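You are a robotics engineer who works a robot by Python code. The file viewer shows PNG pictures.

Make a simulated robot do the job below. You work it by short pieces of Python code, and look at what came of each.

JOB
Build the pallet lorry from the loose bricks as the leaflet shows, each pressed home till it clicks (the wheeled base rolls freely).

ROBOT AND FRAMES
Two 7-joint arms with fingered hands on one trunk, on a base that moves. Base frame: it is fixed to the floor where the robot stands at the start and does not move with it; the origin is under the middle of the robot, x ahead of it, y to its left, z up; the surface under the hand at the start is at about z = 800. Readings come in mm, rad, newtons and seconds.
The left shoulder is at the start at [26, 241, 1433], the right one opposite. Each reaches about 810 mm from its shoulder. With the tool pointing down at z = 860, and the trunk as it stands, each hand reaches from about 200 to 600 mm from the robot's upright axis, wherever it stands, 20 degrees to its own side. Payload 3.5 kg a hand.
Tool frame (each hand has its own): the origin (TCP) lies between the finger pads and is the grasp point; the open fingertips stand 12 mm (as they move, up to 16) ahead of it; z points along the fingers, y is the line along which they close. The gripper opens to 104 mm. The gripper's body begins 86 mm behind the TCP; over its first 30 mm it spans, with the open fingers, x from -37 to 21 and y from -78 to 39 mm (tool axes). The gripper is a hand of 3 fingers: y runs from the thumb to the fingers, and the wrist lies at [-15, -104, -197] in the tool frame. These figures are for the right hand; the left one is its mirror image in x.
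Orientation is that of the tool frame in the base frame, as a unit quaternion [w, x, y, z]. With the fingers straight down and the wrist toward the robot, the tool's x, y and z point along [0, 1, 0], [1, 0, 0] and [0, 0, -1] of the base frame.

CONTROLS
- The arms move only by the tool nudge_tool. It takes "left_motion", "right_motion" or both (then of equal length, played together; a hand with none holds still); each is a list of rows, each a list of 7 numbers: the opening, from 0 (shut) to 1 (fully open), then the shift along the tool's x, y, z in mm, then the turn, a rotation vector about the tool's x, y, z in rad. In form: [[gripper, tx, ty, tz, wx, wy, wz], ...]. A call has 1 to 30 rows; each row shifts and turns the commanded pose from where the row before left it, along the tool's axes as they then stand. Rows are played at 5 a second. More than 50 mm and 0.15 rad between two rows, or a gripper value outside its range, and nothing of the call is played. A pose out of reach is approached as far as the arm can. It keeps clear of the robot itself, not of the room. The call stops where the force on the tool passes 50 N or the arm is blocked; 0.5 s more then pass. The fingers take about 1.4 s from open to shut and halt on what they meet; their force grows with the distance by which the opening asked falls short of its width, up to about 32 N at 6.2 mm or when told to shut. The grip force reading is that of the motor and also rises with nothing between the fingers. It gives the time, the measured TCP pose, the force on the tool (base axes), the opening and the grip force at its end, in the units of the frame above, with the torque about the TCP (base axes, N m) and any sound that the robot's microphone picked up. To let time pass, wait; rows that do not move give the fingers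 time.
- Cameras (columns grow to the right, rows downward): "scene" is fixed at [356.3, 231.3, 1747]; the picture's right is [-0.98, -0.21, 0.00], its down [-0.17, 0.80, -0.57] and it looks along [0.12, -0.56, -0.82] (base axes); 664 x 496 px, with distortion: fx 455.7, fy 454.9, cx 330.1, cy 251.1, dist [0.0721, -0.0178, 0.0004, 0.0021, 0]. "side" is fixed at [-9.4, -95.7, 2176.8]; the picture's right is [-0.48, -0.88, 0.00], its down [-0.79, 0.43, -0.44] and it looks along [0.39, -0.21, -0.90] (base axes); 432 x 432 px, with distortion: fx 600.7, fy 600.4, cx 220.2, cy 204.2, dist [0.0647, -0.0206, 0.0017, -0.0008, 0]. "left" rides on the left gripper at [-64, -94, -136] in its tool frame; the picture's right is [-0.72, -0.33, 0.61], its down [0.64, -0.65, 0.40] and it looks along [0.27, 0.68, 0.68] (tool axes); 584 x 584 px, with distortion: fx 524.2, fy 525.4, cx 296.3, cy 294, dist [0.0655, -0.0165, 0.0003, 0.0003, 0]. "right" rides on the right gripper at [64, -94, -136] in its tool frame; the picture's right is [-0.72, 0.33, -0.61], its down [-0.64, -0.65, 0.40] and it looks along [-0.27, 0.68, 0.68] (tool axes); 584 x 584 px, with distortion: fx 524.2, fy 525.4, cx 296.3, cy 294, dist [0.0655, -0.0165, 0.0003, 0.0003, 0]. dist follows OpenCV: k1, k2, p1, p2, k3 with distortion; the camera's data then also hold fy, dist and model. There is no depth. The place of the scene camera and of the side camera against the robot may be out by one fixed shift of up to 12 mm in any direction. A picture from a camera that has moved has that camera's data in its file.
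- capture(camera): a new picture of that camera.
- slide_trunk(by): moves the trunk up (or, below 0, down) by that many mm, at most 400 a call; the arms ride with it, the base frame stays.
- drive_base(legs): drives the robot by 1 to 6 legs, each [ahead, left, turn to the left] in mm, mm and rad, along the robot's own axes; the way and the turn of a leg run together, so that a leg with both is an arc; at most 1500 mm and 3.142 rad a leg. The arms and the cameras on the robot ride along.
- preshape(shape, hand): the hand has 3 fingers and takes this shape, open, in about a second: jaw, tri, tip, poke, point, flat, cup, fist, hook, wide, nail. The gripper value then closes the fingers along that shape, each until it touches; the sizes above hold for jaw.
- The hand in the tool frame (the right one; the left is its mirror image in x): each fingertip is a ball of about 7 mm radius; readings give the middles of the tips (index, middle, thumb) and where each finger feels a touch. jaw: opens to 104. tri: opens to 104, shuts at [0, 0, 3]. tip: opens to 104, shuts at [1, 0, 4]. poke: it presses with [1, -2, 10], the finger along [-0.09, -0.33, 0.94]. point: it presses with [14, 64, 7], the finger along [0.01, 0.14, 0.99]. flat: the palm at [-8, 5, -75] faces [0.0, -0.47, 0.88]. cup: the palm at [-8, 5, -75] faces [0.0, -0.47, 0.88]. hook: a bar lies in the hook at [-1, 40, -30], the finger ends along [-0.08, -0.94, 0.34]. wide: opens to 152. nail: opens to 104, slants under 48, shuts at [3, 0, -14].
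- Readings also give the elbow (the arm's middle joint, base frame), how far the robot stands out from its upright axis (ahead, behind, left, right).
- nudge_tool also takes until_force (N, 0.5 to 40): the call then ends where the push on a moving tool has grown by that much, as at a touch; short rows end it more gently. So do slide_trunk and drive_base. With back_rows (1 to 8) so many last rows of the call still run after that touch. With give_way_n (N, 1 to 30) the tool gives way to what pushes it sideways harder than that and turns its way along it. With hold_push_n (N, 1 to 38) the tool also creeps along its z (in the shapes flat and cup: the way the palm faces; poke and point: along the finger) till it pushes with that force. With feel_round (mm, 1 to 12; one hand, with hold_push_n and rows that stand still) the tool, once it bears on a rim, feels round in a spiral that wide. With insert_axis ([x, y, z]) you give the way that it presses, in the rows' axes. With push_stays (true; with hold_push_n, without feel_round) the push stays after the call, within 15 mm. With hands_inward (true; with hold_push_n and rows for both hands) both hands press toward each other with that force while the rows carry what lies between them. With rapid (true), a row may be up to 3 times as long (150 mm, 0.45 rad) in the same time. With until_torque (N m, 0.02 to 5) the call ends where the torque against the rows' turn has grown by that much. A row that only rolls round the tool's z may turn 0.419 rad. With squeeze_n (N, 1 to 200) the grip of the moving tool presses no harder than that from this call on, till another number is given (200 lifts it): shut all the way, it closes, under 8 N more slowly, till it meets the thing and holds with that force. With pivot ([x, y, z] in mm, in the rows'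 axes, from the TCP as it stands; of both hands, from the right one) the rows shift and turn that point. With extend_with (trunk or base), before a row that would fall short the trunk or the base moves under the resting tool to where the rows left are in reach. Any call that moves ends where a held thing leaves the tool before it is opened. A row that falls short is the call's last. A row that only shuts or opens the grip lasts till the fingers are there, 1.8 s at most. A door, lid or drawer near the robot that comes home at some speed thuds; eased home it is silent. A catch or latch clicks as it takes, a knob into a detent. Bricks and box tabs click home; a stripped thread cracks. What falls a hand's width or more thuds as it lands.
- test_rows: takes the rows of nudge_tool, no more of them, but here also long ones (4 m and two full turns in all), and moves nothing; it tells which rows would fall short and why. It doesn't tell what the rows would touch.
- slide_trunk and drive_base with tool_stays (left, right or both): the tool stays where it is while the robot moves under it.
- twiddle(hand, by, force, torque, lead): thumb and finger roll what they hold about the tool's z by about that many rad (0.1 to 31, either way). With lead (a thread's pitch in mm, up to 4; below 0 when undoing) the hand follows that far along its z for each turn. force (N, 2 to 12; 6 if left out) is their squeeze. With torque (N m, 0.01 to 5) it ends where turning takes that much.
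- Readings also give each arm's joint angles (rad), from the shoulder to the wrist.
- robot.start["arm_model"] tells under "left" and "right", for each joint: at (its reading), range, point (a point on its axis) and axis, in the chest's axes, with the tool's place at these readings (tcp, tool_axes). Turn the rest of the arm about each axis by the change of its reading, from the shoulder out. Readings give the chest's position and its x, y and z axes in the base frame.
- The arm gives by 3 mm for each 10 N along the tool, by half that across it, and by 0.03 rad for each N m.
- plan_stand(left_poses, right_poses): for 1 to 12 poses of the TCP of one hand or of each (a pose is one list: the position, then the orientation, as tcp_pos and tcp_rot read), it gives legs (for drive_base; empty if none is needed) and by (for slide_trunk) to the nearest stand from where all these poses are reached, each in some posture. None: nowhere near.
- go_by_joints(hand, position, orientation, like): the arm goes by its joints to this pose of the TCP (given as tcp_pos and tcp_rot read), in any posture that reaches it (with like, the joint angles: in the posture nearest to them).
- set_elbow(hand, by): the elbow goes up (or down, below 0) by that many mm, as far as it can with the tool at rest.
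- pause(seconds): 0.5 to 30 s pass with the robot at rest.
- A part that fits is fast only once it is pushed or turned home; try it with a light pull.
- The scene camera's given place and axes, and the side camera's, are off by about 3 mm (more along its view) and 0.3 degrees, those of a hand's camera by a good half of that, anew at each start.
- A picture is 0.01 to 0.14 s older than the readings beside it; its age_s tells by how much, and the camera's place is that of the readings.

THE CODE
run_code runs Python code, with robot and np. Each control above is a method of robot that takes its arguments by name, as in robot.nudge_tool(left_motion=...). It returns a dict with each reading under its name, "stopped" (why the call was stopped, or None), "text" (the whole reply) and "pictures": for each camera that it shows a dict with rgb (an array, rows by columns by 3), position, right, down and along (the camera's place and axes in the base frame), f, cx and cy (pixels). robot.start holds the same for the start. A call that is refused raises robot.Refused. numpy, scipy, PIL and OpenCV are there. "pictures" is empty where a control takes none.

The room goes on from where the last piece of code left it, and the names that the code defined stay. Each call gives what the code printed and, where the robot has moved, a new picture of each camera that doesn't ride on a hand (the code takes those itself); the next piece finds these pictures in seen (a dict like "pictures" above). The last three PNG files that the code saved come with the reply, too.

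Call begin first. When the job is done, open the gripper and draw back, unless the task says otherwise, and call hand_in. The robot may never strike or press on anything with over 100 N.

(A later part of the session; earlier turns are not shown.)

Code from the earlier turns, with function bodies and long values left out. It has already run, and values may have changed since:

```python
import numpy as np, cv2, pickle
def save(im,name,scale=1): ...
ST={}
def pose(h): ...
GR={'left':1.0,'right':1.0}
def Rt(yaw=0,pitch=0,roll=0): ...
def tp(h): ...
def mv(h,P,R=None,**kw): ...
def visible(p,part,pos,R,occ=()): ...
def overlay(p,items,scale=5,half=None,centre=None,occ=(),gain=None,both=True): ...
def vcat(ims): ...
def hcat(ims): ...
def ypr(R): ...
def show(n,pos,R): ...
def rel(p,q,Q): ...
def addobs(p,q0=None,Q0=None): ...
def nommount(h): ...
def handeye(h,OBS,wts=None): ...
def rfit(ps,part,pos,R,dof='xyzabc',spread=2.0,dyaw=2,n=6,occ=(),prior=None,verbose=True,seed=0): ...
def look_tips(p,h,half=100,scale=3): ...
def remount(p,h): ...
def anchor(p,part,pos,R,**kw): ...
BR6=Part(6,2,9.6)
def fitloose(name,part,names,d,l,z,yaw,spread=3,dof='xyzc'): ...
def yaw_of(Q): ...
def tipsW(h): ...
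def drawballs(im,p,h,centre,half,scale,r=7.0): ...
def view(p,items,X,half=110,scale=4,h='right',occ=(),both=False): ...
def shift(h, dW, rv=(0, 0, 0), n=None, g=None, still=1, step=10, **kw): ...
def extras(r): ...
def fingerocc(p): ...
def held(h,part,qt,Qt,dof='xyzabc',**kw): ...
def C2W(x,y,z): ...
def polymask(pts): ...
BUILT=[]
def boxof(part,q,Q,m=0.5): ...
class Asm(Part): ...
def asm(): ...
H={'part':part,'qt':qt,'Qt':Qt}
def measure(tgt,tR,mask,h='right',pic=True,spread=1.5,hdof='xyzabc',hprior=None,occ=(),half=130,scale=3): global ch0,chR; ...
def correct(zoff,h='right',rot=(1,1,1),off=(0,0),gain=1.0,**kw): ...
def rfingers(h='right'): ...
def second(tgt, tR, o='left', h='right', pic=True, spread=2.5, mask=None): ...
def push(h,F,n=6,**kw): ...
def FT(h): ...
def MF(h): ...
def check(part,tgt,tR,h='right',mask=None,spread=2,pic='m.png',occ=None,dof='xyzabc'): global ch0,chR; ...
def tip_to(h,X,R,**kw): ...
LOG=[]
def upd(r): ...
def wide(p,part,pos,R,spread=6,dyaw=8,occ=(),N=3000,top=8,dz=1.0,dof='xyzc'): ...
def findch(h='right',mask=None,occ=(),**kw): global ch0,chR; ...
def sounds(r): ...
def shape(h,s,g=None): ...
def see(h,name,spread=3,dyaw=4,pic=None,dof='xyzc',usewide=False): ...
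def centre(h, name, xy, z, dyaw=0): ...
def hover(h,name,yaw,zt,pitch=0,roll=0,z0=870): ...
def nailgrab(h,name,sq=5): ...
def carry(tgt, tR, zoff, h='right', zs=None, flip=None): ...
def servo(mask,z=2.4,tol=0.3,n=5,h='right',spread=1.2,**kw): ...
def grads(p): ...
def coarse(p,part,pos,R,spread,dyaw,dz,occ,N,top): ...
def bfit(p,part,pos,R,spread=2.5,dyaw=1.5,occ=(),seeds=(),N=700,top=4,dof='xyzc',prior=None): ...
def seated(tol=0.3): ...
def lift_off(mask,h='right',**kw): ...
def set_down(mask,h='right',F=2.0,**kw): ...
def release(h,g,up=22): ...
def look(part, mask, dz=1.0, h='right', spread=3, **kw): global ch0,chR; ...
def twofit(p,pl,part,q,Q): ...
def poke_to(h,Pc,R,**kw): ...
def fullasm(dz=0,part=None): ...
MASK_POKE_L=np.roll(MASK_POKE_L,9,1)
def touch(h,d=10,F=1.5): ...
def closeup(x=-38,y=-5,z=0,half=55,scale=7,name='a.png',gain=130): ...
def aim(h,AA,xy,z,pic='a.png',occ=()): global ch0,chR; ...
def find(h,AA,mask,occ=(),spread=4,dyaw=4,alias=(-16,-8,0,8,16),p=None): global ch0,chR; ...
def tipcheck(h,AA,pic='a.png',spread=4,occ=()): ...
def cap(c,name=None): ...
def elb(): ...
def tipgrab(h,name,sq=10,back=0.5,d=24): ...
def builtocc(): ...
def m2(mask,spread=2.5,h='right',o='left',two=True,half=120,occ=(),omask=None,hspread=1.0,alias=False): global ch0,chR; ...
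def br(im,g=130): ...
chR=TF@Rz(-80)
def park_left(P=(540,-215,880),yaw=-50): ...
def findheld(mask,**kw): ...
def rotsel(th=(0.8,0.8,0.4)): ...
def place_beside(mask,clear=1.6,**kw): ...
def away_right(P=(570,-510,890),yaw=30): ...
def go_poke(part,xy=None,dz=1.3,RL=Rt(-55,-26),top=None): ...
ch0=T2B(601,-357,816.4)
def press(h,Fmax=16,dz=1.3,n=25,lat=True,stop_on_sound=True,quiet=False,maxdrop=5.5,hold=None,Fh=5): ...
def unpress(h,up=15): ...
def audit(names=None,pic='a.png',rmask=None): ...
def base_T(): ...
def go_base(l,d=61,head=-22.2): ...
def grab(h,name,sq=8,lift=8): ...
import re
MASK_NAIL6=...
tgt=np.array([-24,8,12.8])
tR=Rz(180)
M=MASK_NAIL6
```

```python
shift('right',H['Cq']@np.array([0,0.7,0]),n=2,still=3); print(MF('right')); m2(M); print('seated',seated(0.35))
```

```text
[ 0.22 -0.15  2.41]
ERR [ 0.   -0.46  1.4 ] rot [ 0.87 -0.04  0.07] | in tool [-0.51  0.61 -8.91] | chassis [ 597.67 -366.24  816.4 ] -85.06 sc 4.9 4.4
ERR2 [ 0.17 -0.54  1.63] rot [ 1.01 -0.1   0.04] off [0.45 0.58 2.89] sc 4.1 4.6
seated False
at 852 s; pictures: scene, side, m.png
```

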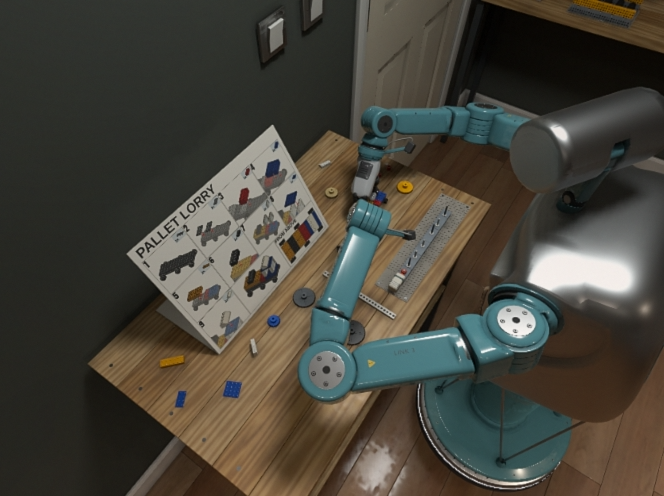

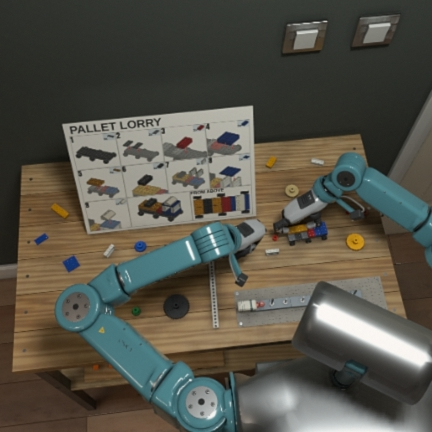

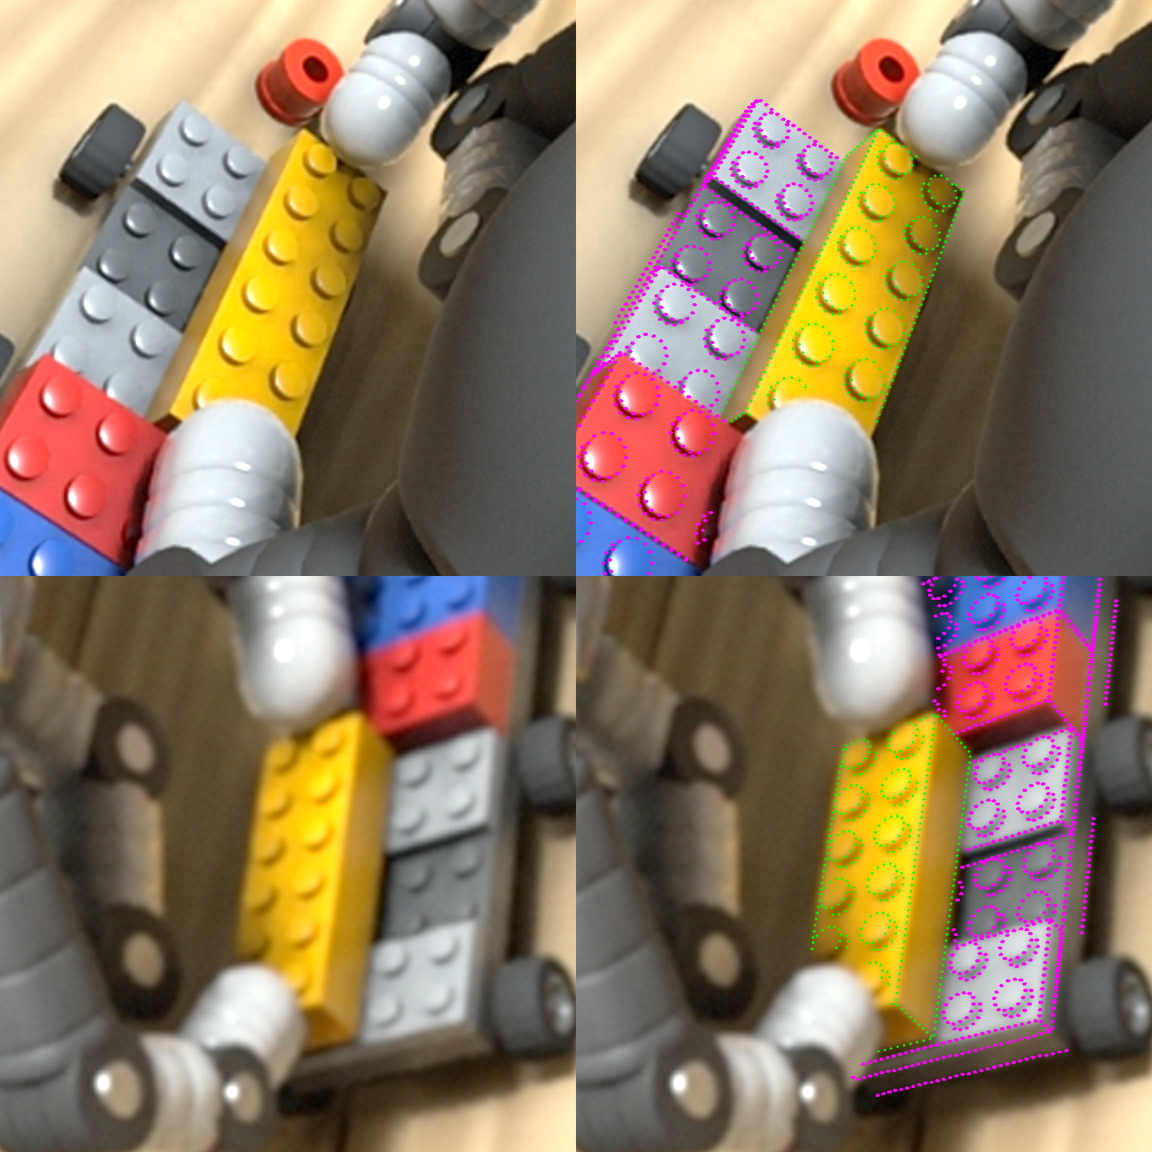

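```python
t0=tp('right')
shift('right',H['Cq']@np.array([0,0.8,0]),n=2,still=3); print(MF('right'),tp('right')-t0); m2(M); print('seated',seated(0.35),ST.get('right_touch'))
```

```text
[-1.61 -0.08  2.31] [ 1.86 -0.32 -0.2 ]
ERR [-0.33  0.43  0.71] rot [-0.91 -0.09 -0.06] | in tool [-0.38  0.67 -8.92] | chassis [ 598.54 -366.9   816.92] -85.07 sc 5.1 4.5
ERR2 [-0.01  0.27  1.14] rot [-0.84 -0.25 -0.09] off [-0.05  1.48  2.89] sc 4.1 4.6
seated True [[-2.9, 23.5, -8.1], None, [-2.3, -24.4, -6.9]]
at 854 s; pictures: scene, side, m.png
```

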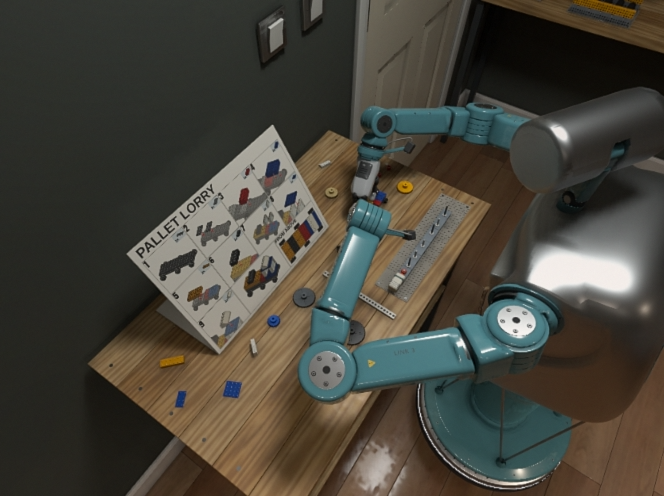

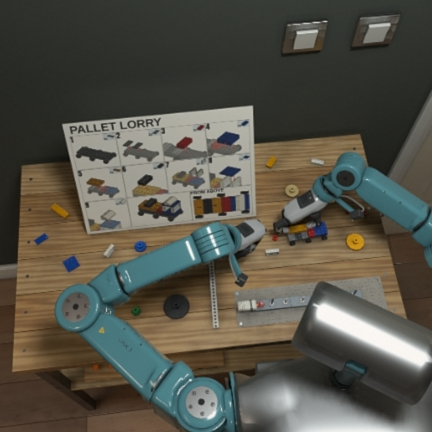

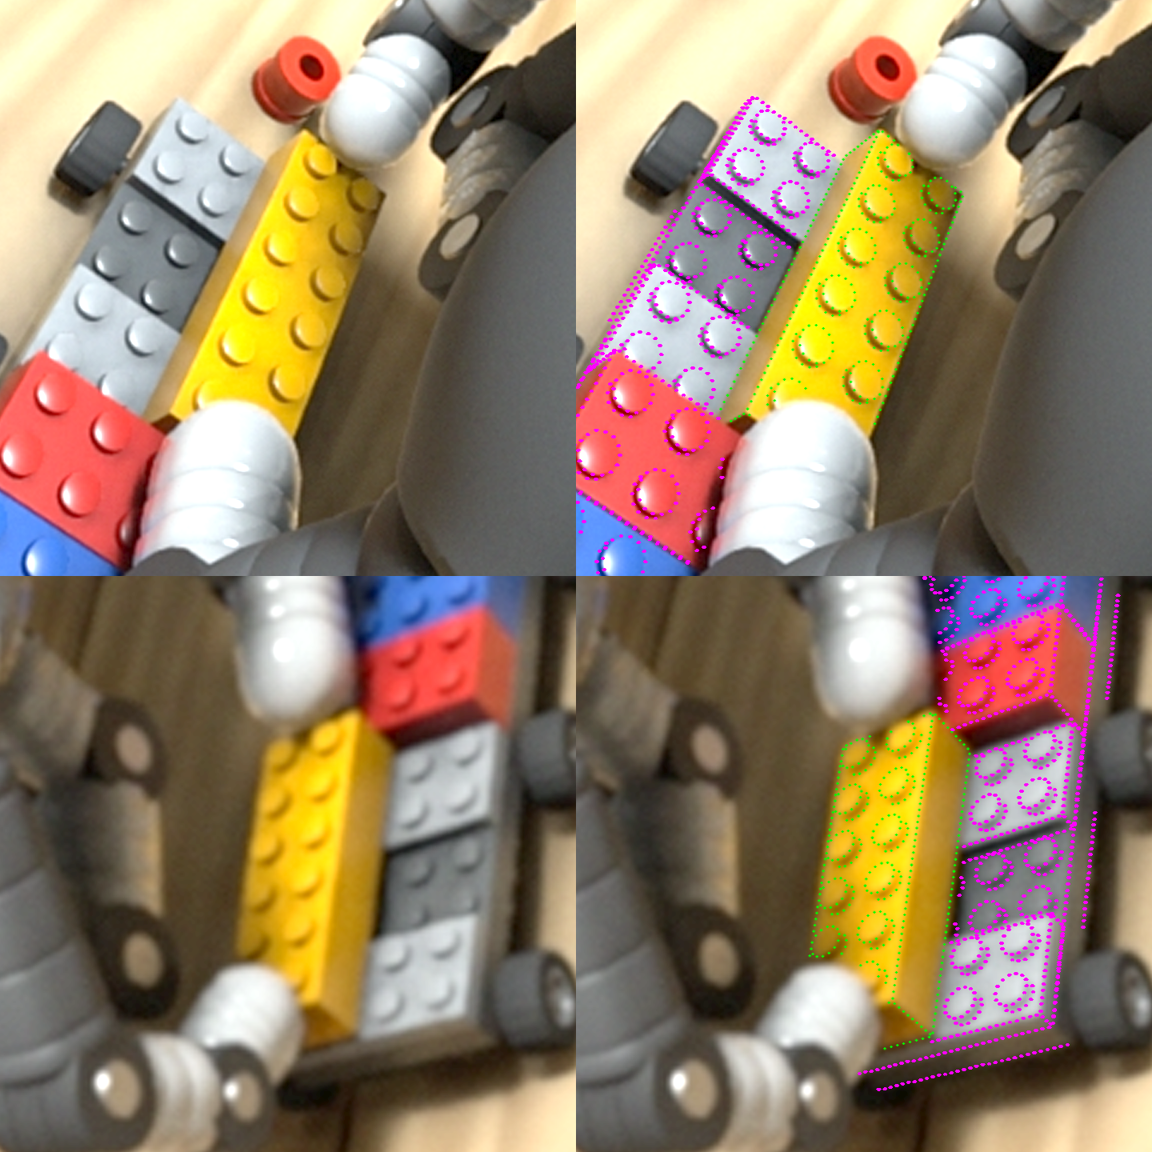

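```python
shift('right',H['Cq']@np.array([0,-0.6,0]),n=2,still=3); print(MF('right'))
release('right',0.46,up=16)
look(BR6,MASK_NAIL6,dz=1.2); print('seated',seated(0.4))
```

```text
[-0.8  -0.34  2.61]
eased [ 0.4  -0.22  0.34]
[] [None, None, [-3.6, -28.0, -5.8]]
[]
ERR [-0.21  0.23  1.12] rot [-0.32 -0.13 -0.04] | in tool [-2.01 -1.15  6.71] | chassis [ 596.16 -368.49  816.5 ] -85.24 sc 5.0 4.4
ERR2 [-0.03  0.14  1.39] rot [-0.19 -0.32 -0.08] off [1.95 0.45 2.95] sc 4.1 4.7
seated True
at 858 s; pictures: scene, side, m.png
```

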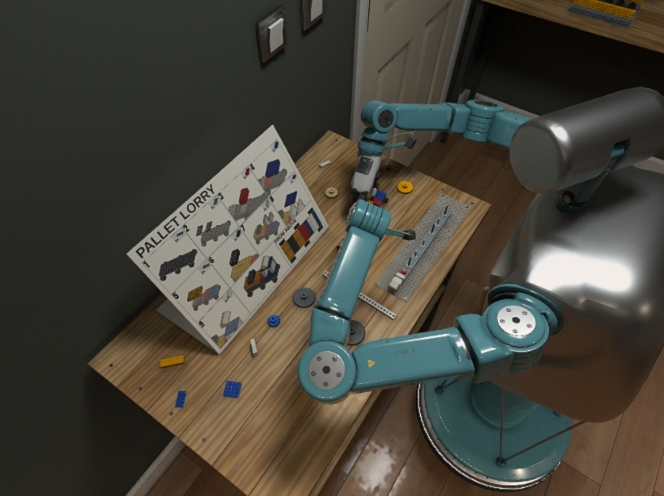

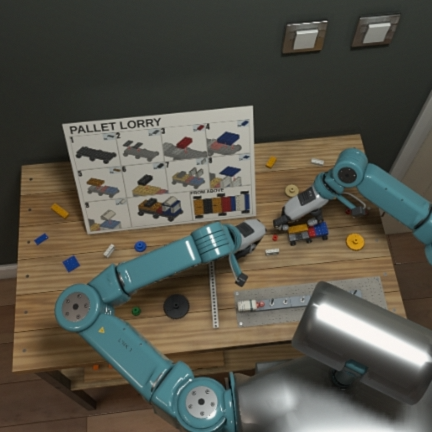

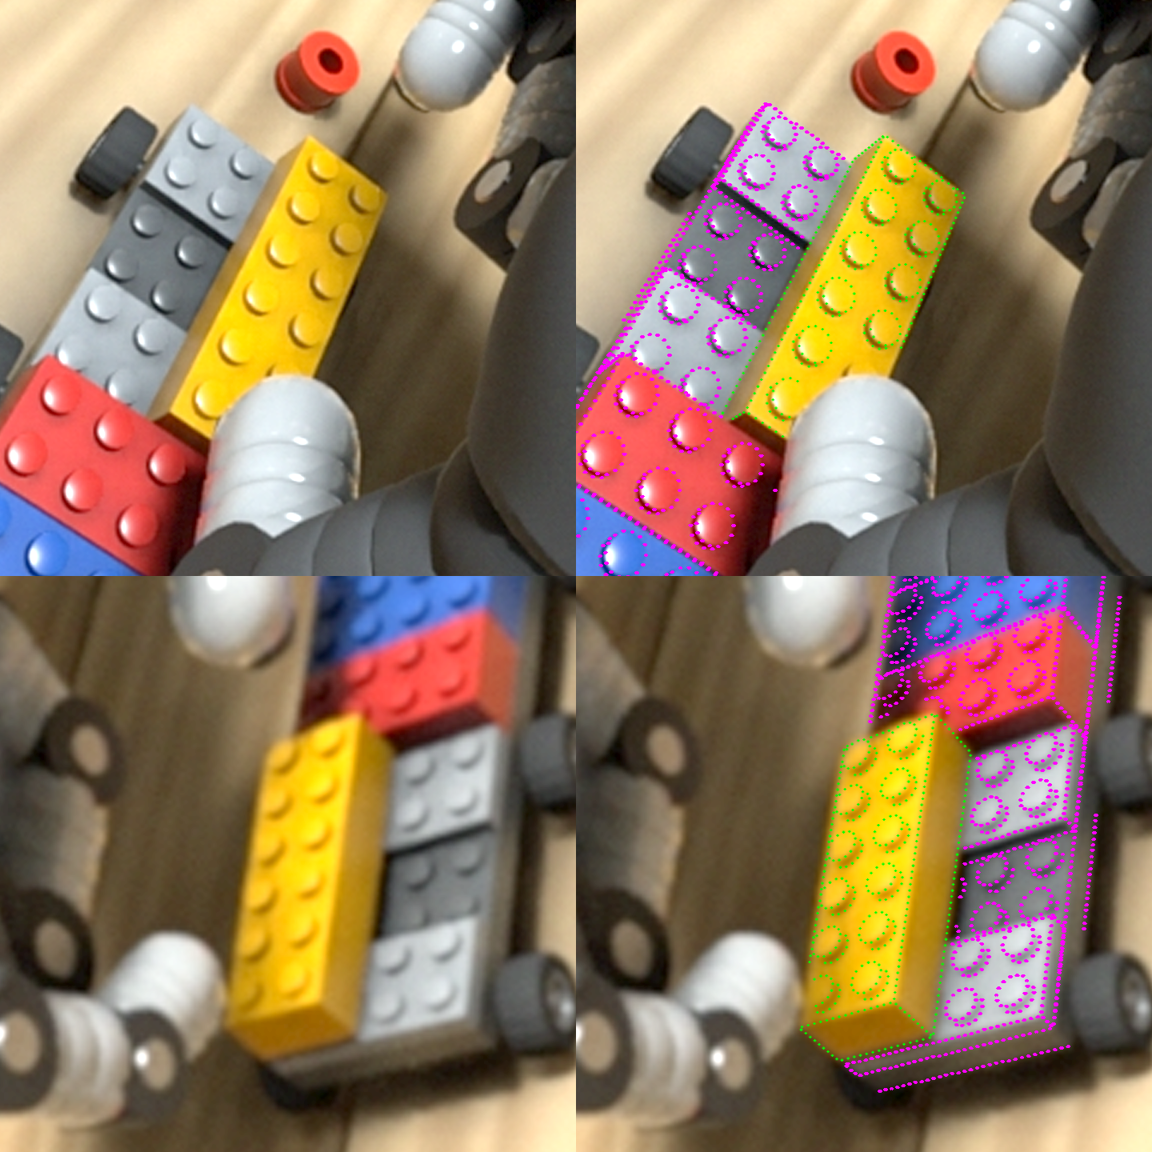

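```python
shift('right',[0,0,30],step=10); away_right((570,-500,890),40)
go_poke(BR6,xy=(-25.7,7.2))
touch('left'); 
print(H.get('x'), ST.get('left_touch'))
t,R=pose('left'); tc=ST['left_touch'][0]
print('contact in chassis',chR.T@(t+R@np.array(tc)-ch0))
```

```text
elbows [415.73  76.45 933.5 ] [ 357.99 -800.48 1003.6 ]
  find [(-16, 3.11), (-8, 3.02), (0, 4.28), (8, 3.1), (16, 3.4)]
chassis T [ 597.87 -368.49  817.7 ] ypr [-85.54   0.     0.  ]
left tip in chassis [-25.88   4.54  30.26] reading [-26.29   4.18  30.44]
touch left [ 602.99 -339.54  840.6 ] [[-2.9, -4.3, 8.0], None, None] [] stopped
None [[-2.9, -4.3, 8.0], None, None]
contact in chassis [-27.27   4.73  15.11]
at 867 s; pictures: scene, side, b.png
```

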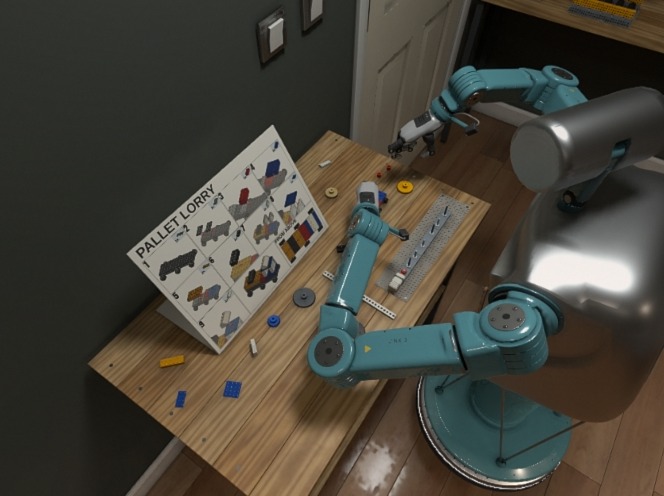

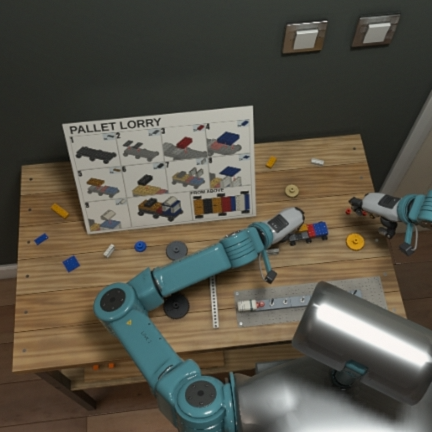

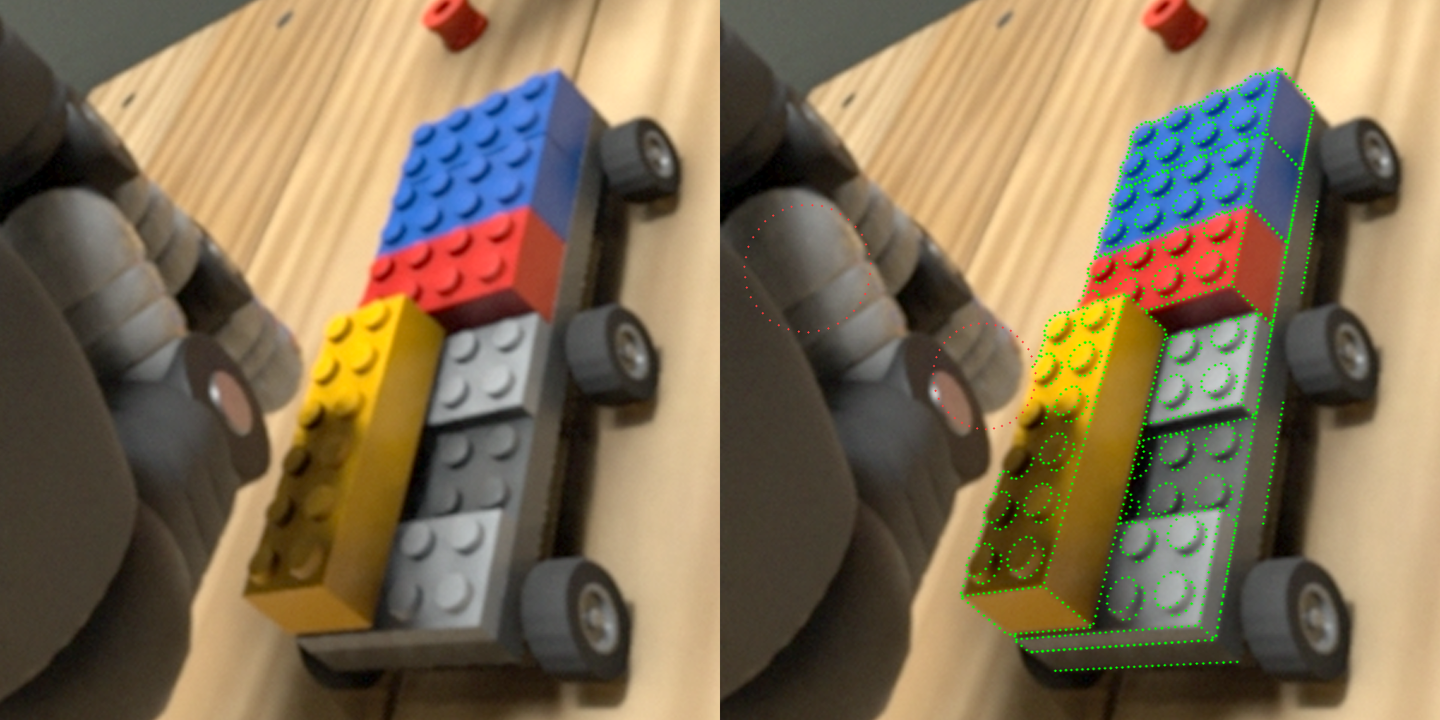

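```python
def contact(h):
    t,R=pose(h); tc=(ST.get(h+'_touch') or [None])[0]
    tip=chR.T@(tipsW(h)[0]-ch0)
    print(h,'tip',tip,'contact',None if tc is None else chR.T@(t+R@np.array(tc)-ch0))
contact('left')
shift('left',[0,0,4],step=4); shift('left',chR@np.array([1.5,1.2,0]),n=2); touch('left'); contact('left')
hd=press('left',38,2.3); contact('left'); print(hd)
unpress('left',15)
```

```text
left tip [-26.9    6.09  21.64] contact [-27.27   4.73  15.11]
touch left [ 603.96 -340.33  841.1 ] [[-2.9, -2.4, 7.4], None, None] [] stopped
left tip [-26.04   6.99  22.14] contact [-25.17   6.35  17.  ]
  [ 603.8 -341.8  839.8] [-0.02  0.08  3.44] tip [ 603.73 -344.47  837.96] []  
  [ 603.84 -341.35  840.  ] [ 0.43 -0.13  6.54] tip [ 603.72 -344.49  837.67] []  
  [ 604.46 -340.23  840.8 ] [ 2.22  0.22 10.21] tip [ 602.32 -342.74  838.95] []  
  [ 601.85 -340.97  839.1 ] [ 0.96  0.09 12.23] tip [ 597.78 -340.04  836.16] []  
  [ 602.75 -342.12  839.3 ] [ 0.65  0.08 17.04] tip [ 595.2  -338.79  836.39] ['heard: pop']  
left tip [-29.82  -0.35  19.99] contact [-25.61   1.2   14.15]
['heard: pop']
off left [ 602.7  -340.41  853.5 ] []
at 888 s; pictures: scene, side
```

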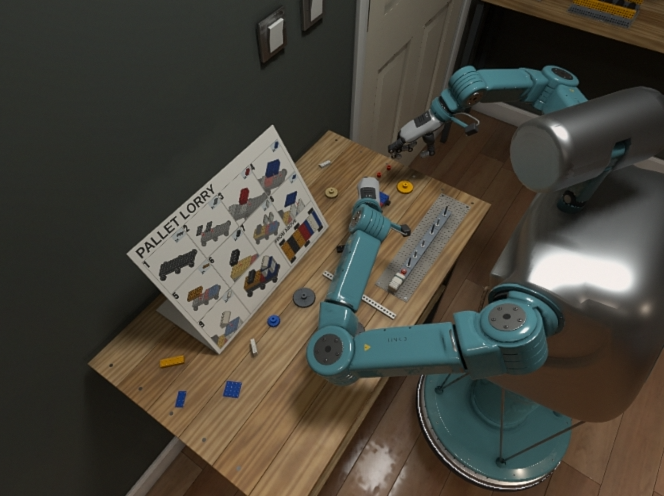

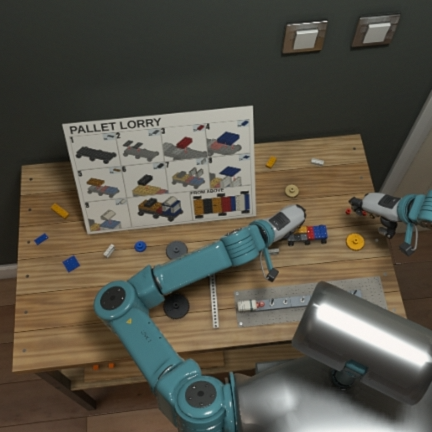

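```python
print(ST['left_fingertips'])
for s in LOG[-16:]:
    print(re.findall(r'^t: (.*)',s,re.M),re.findall(r'left_(?:touch|fingertips|ft_force): (.*)',s),re.findall(r'heard.*',s))
shift('left',[0,0,10],step=10)
p,c,Cq=find('left',fullasm(1.2,BR6),MASK_POKE_L,spread=9,dyaw=10)
save(view(p,[(fullasm(1.2,BR6),c,Cq)],c,130,4,h='left',both=True),'a.png',0.8)
```

```text
[[-1.6, -0.9, 3.3], [9.0, -3.7, -47.1], [-6.6, -3.2, -40.5]]
['867.5'] ['[0.5, 0.0, 0.6]', '[[-1.9, -0.5, 2.6], [9.0, -3.7, -47.1], [-6.6, -3.2, -40.5]]'] []
['868.3'] ['[0.6, 0.1, 0.1]', '[[-1.9, -0.5, 2.6], [9.0, -3.7, -47.1], [-6.6, -3.2, -40.5]]'] []
['870.3'] ['[-0.5, -1.6, 0.7]', '[[-1.9, -0.5, 2.6], [9.0, -3.7, -47.1], [-6.6, -3.2, -40.5]]', '[[-2.9, -2.4, 7.4], -, -]'] []
['872.0'] ['[-0.1, -0.3, 0.6]', '[[-2.1, 2.3, 3.0], [9.0, -3.7, -47.1], [-6.6, -3.2, -40.5]]'] []
['873.6'] ['[-1.2, 0.3, 3.6]', '[[-1.6, 1.1, 2.6], [9.0, -3.7, -47.1], [-6.6, -3.2, -40.5]]', '[[-1.9, 1.6, 9.4], -, -]'] []
['875.0'] ['[-0.4, -0.7, 7.1]', '[[-1.9, 1.2, 3.2], [9.0, -3.7, -47.1], [-6.6, -3.2, -40.5]]', '[[-1.7, 4.6, 11.0], -, -]'] []
['876.7'] ['[2.9, -1.8, 11.8]', '[[-3.2, -0.1, 2.0], [9.0, -3.7, -47.1], [-6.6, -3.2, -40.5]]', '[[-2.9, -0.2, 9.4], -, -]'] []
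['878.3'] ['[2.3, -0.1, 12.0]', '[[-2.8, -4.1, 1.2], [9.0, -3.7, -47.1], [-6.6, -3.2, -40.5]]', '[[-2.1, -3.5, 7.9], -, -]'] []
['879.9'] ['[-1.7, 0.5, 17.5]', '[[-4.3, -7.6, -0.6], [9.0, -3.7, -47.1], [-6.6, -3.2, -40.5]]', '[[-5.1, -6.3, 6.6], -, -]'] ['heard: pop']
['881.1'] ['[-1.1, 0.7, 9.7]', '[[-2.8, -4.9, 0.8], [9.0, -3.7, -47.1], [-6.6, -3.2, -40.5]]', '[[-4.5, -3.3, 8.1], -, -]'] []
['882.4'] ['[-1.0, -0.3, 5.2]', '[[-3.0, -3.9, 1.0], [9.0, -3.7, -47.1], [-6.6, -3.2, -40.5]]', '[[-4.5, -3.5, 7.7], -, -]'] []
['883.6'] ['[-0.5, 0.7, 3.6]', '[[-3.3, -5.0, 0.3], [9.0, -3.7, -47.1], [-6.6, -3.2, -40.5]]', '[[-4.1, -4.8, 8.1], -, -]'] []
['884.6'] ['[-0.6, 1.3, 3.0]', '[[-3.3, -5.0, 0.3], [9.0, -3.7, -47.1], [-6.6, -3.2, -40.5]]', '[[-3.6, -3.8, 7.9], -, -]'] []
['885.9'] ['[-1.1, -0.3, 0.1]', '[[-3.3, -3.9, 1.2], [9.0, -3.7, -47.1], [-6.6, -3.2, -40.5]]', '[[-3.2, -6.8, 5.8], -, -]'] []
['887.2'] ['[0.0, -0.1, -0.2]', '[[-1.6, -0.9, 3.3], [9.0, -3.7, -47.1], [-6.6, -3.2, -40.5]]'] []
['888.2'] ['[-1.2, 0.8, 0.4]', '[[-1.6, -0.9, 3.3], [9.0, -3.7, -47.1], [-6.6, -3.2, -40.5]]'] []
  find [(-16, 3.32), (-8, 4.13), (0, 4.12), (8, 3.31), (16, 3.31)]
chassis T [ 592.95 -364.71  816.2 ] ypr [-91.64   0.     0.  ]
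at 889 s; pictures: scene, side, a.png
```

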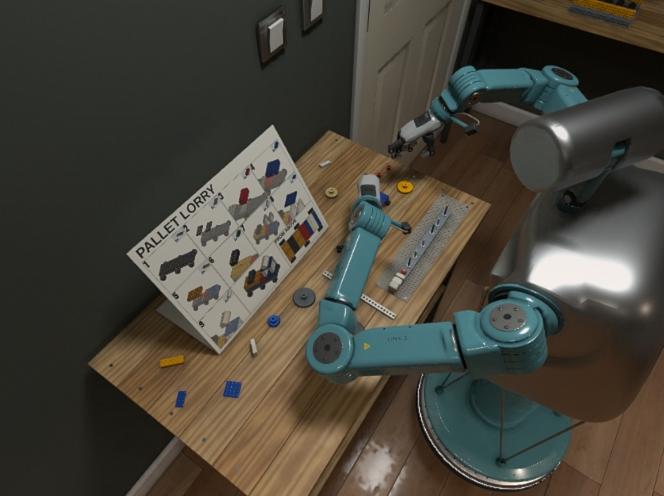

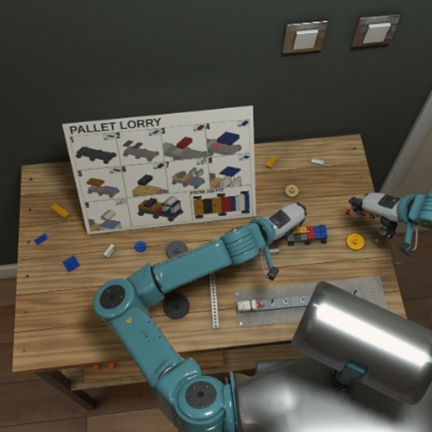

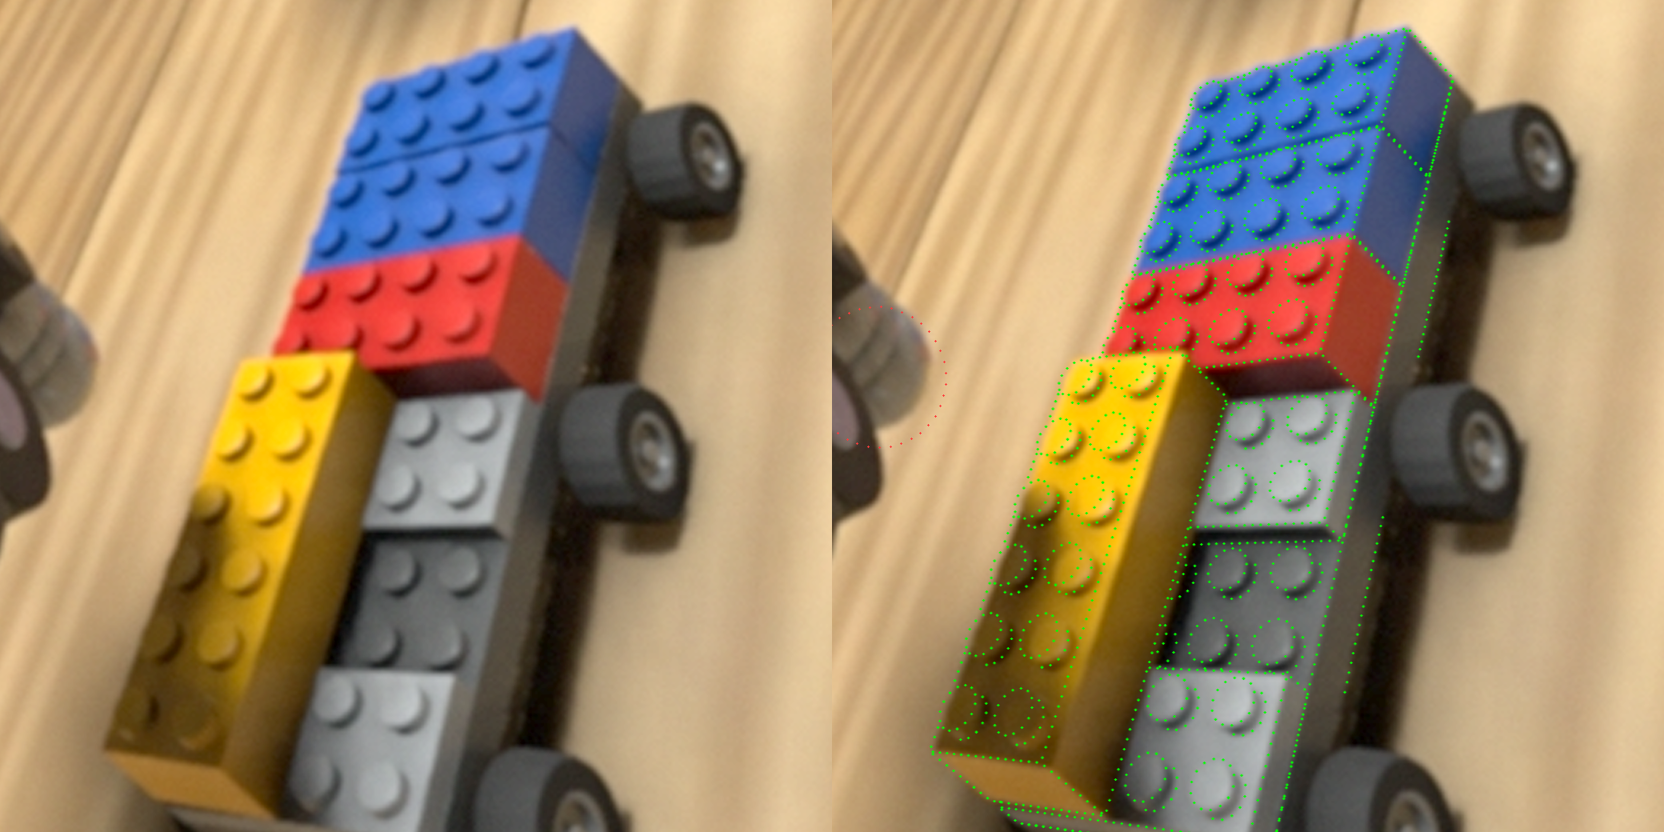

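```python
print(GR)
for i,s in enumerate(LOG):
    if 'heard' in s and 'left_touch' in s and i<len(LOG)-20 and float(re.findall(r'left_ft_force: \[.*, (.*)\]',s)[0])>20:
        for s2 in LOG[i-12:i+1:2]:
            print(re.findall(r'^t: (.*)',s2,re.M),[x[:20] for x in re.findall(r'left_(?:touch|fingertips|ft_force): (.*)',s2)],re.findall(r'heard.*',s2))
        print()
shape('right','poke',0)
poke_to('right',(60,-15,45),Rt(40,-25),quiet=True)
mv('left',(560,-270,880),Rt(-55,-25),quiet=True); elb()
BUILT.append(('or1',BR6,tgt.copy(),tR.copy())); A=asm()
audit()
```

```text
{'left': 1.0, 'right': 0.46}
['330.3'] ['[-2.3, 1.8, 19.9]', '[[-1.4, 3.4, 4.0], [', '[[-2.0, 5.0, 9.8], -'] []
['333.1'] ['[-2.5, 2.3, 24.3]', '[[-1.0, 3.5, 3.5], [', '[[-0.9, 7.7, 9.4], -'] []
['335.7'] ['[-0.7, 0.6, 23.1]', '[[-1.6, 3.8, 4.5], [', '[[-1.8, 6.3, 10.1], '] []
['338.8'] ['[-1.0, -0.1, 23.6]', '[[-1.6, 3.8, 4.5], [', '[[-1.9, 5.9, 10.5], '] []
['341.4'] ['[-1.0, -0.3, 25.2]', '[[-2.2, 2.6, 3.1], [', '[[-2.7, 7.6, 10.2], '] []
['344.1'] ['[-2.5, 0.0, 29.9]', '[[-2.1, 4.0, 4.3], [', '[[-1.5, 7.2, 9.8], -'] []
['346.3'] ['[-2.3, 0.6, 33.3]', '[[-1.8, 4.1, 3.9], [', '[[-2.2, 6.8, 9.0], -'] ['heard: click']

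['509.2'] ['[1.1, 0.2, 1.0]', '[[-1.5, -0.3, 2.8], ', '[[-3.2, -4.9, 6.4], '] []
['511.7'] ['[-0.7, -0.4, 7.7]', '[[-2.6, 1.1, 3.1], [', '[[-1.5, 2.5, 10.2], '] []
['514.4'] ['[-0.7, 1.2, 12.3]', '[[-2.2, 2.0, 3.8], [', '[[-1.5, 3.5, 10.7], '] []
['516.7'] ['[-0.8, -0.6, 19.0]', '[[-2.9, 1.4, 2.8], [', '[[-1.2, 1.9, 9.0], -'] []
['519.8'] ['[1.2, 0.0, 25.4]', '[[-1.5, -1.1, 2.5], ', '[[-2.1, 1.8, 8.4], -'] []
['522.8'] ['[-1.9, 0.9, 28.6]', '[[-1.5, 1.0, 3.3], [', '[[-1.3, 3.2, 9.4], -'] []
['525.4'] ['[-3.6, 1.8, 35.5]', '[[-2.5, 4.1, 3.7], [', '[[-0.6, 5.5, 9.9], -'] ['heard: click']

['606.9'] ['[0.1, -0.1, 1.4]', '[[-2.3, 0.5, 2.9], [', '[[-2.1, -2.8, 8.1], '] []
['608.6'] ['[0.4, -0.8, 3.6]', '[[-2.3, 0.5, 2.9], [', '[[-1.8, -2.5, 7.7], '] []
['611.2'] ['[1.7, 0.5, 10.5]', '[[-2.3, 0.5, 2.9], [', '[[-2.3, 2.0, 9.8], -'] []
['614.4'] ['[-0.1, -0.4, 16.8]', '[[-2.0, 0.8, 3.5], [', '[[-1.8, -0.2, 6.4], '] []
['617.3'] ['[1.4, -1.3, 24.2]', '[[-1.9, 0.0, 3.6], [', '[[-1.8, 0.9, 8.4], -'] []
['620.5'] ['[-2.6, 0.8, 27.7]', '[[-1.7, 5.1, 4.0], [', '[[-2.4, 6.2, 9.5], -'] []
['623.6'] ['[-1.4, 0.3, 33.0]', '[[-2.5, 4.2, 4.4], [', '[[-1.6, 6.0, 8.5], -'] ['heard: click']

elbows [374.76 141.38 965.6 ] [ 333.1  -801.67  948.8 ]
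  find [(-16, 3.89), (-8, 3.77), (0, 4.63), (8, 3.43), (16, 3.48)]
chassis T [ 591.01 -367.37  817.07] ypr [-91.45   0.     0.  ]
grey1 [0.04 0.07 0.07] [ 0.57 -0.68 -0.13]
grey2 [0.08 0.09 0.  ] [ 0.35  0.03 -0.03]
red [-0.05  0.16 -0.1 ] [-0.01 -0.45  0.03]
blue1 [-0.11 -0.01 -0.03] [ 0.04  0.01 -0.52]
blue2 [0.06 0.06 0.24] [-0.38  1.93 -0.05]
or1 [ 0.08 -0.71  0.61] [ 4.88  0.08 -0.07]
at 894 s; pictures: scene, side, a.png
```

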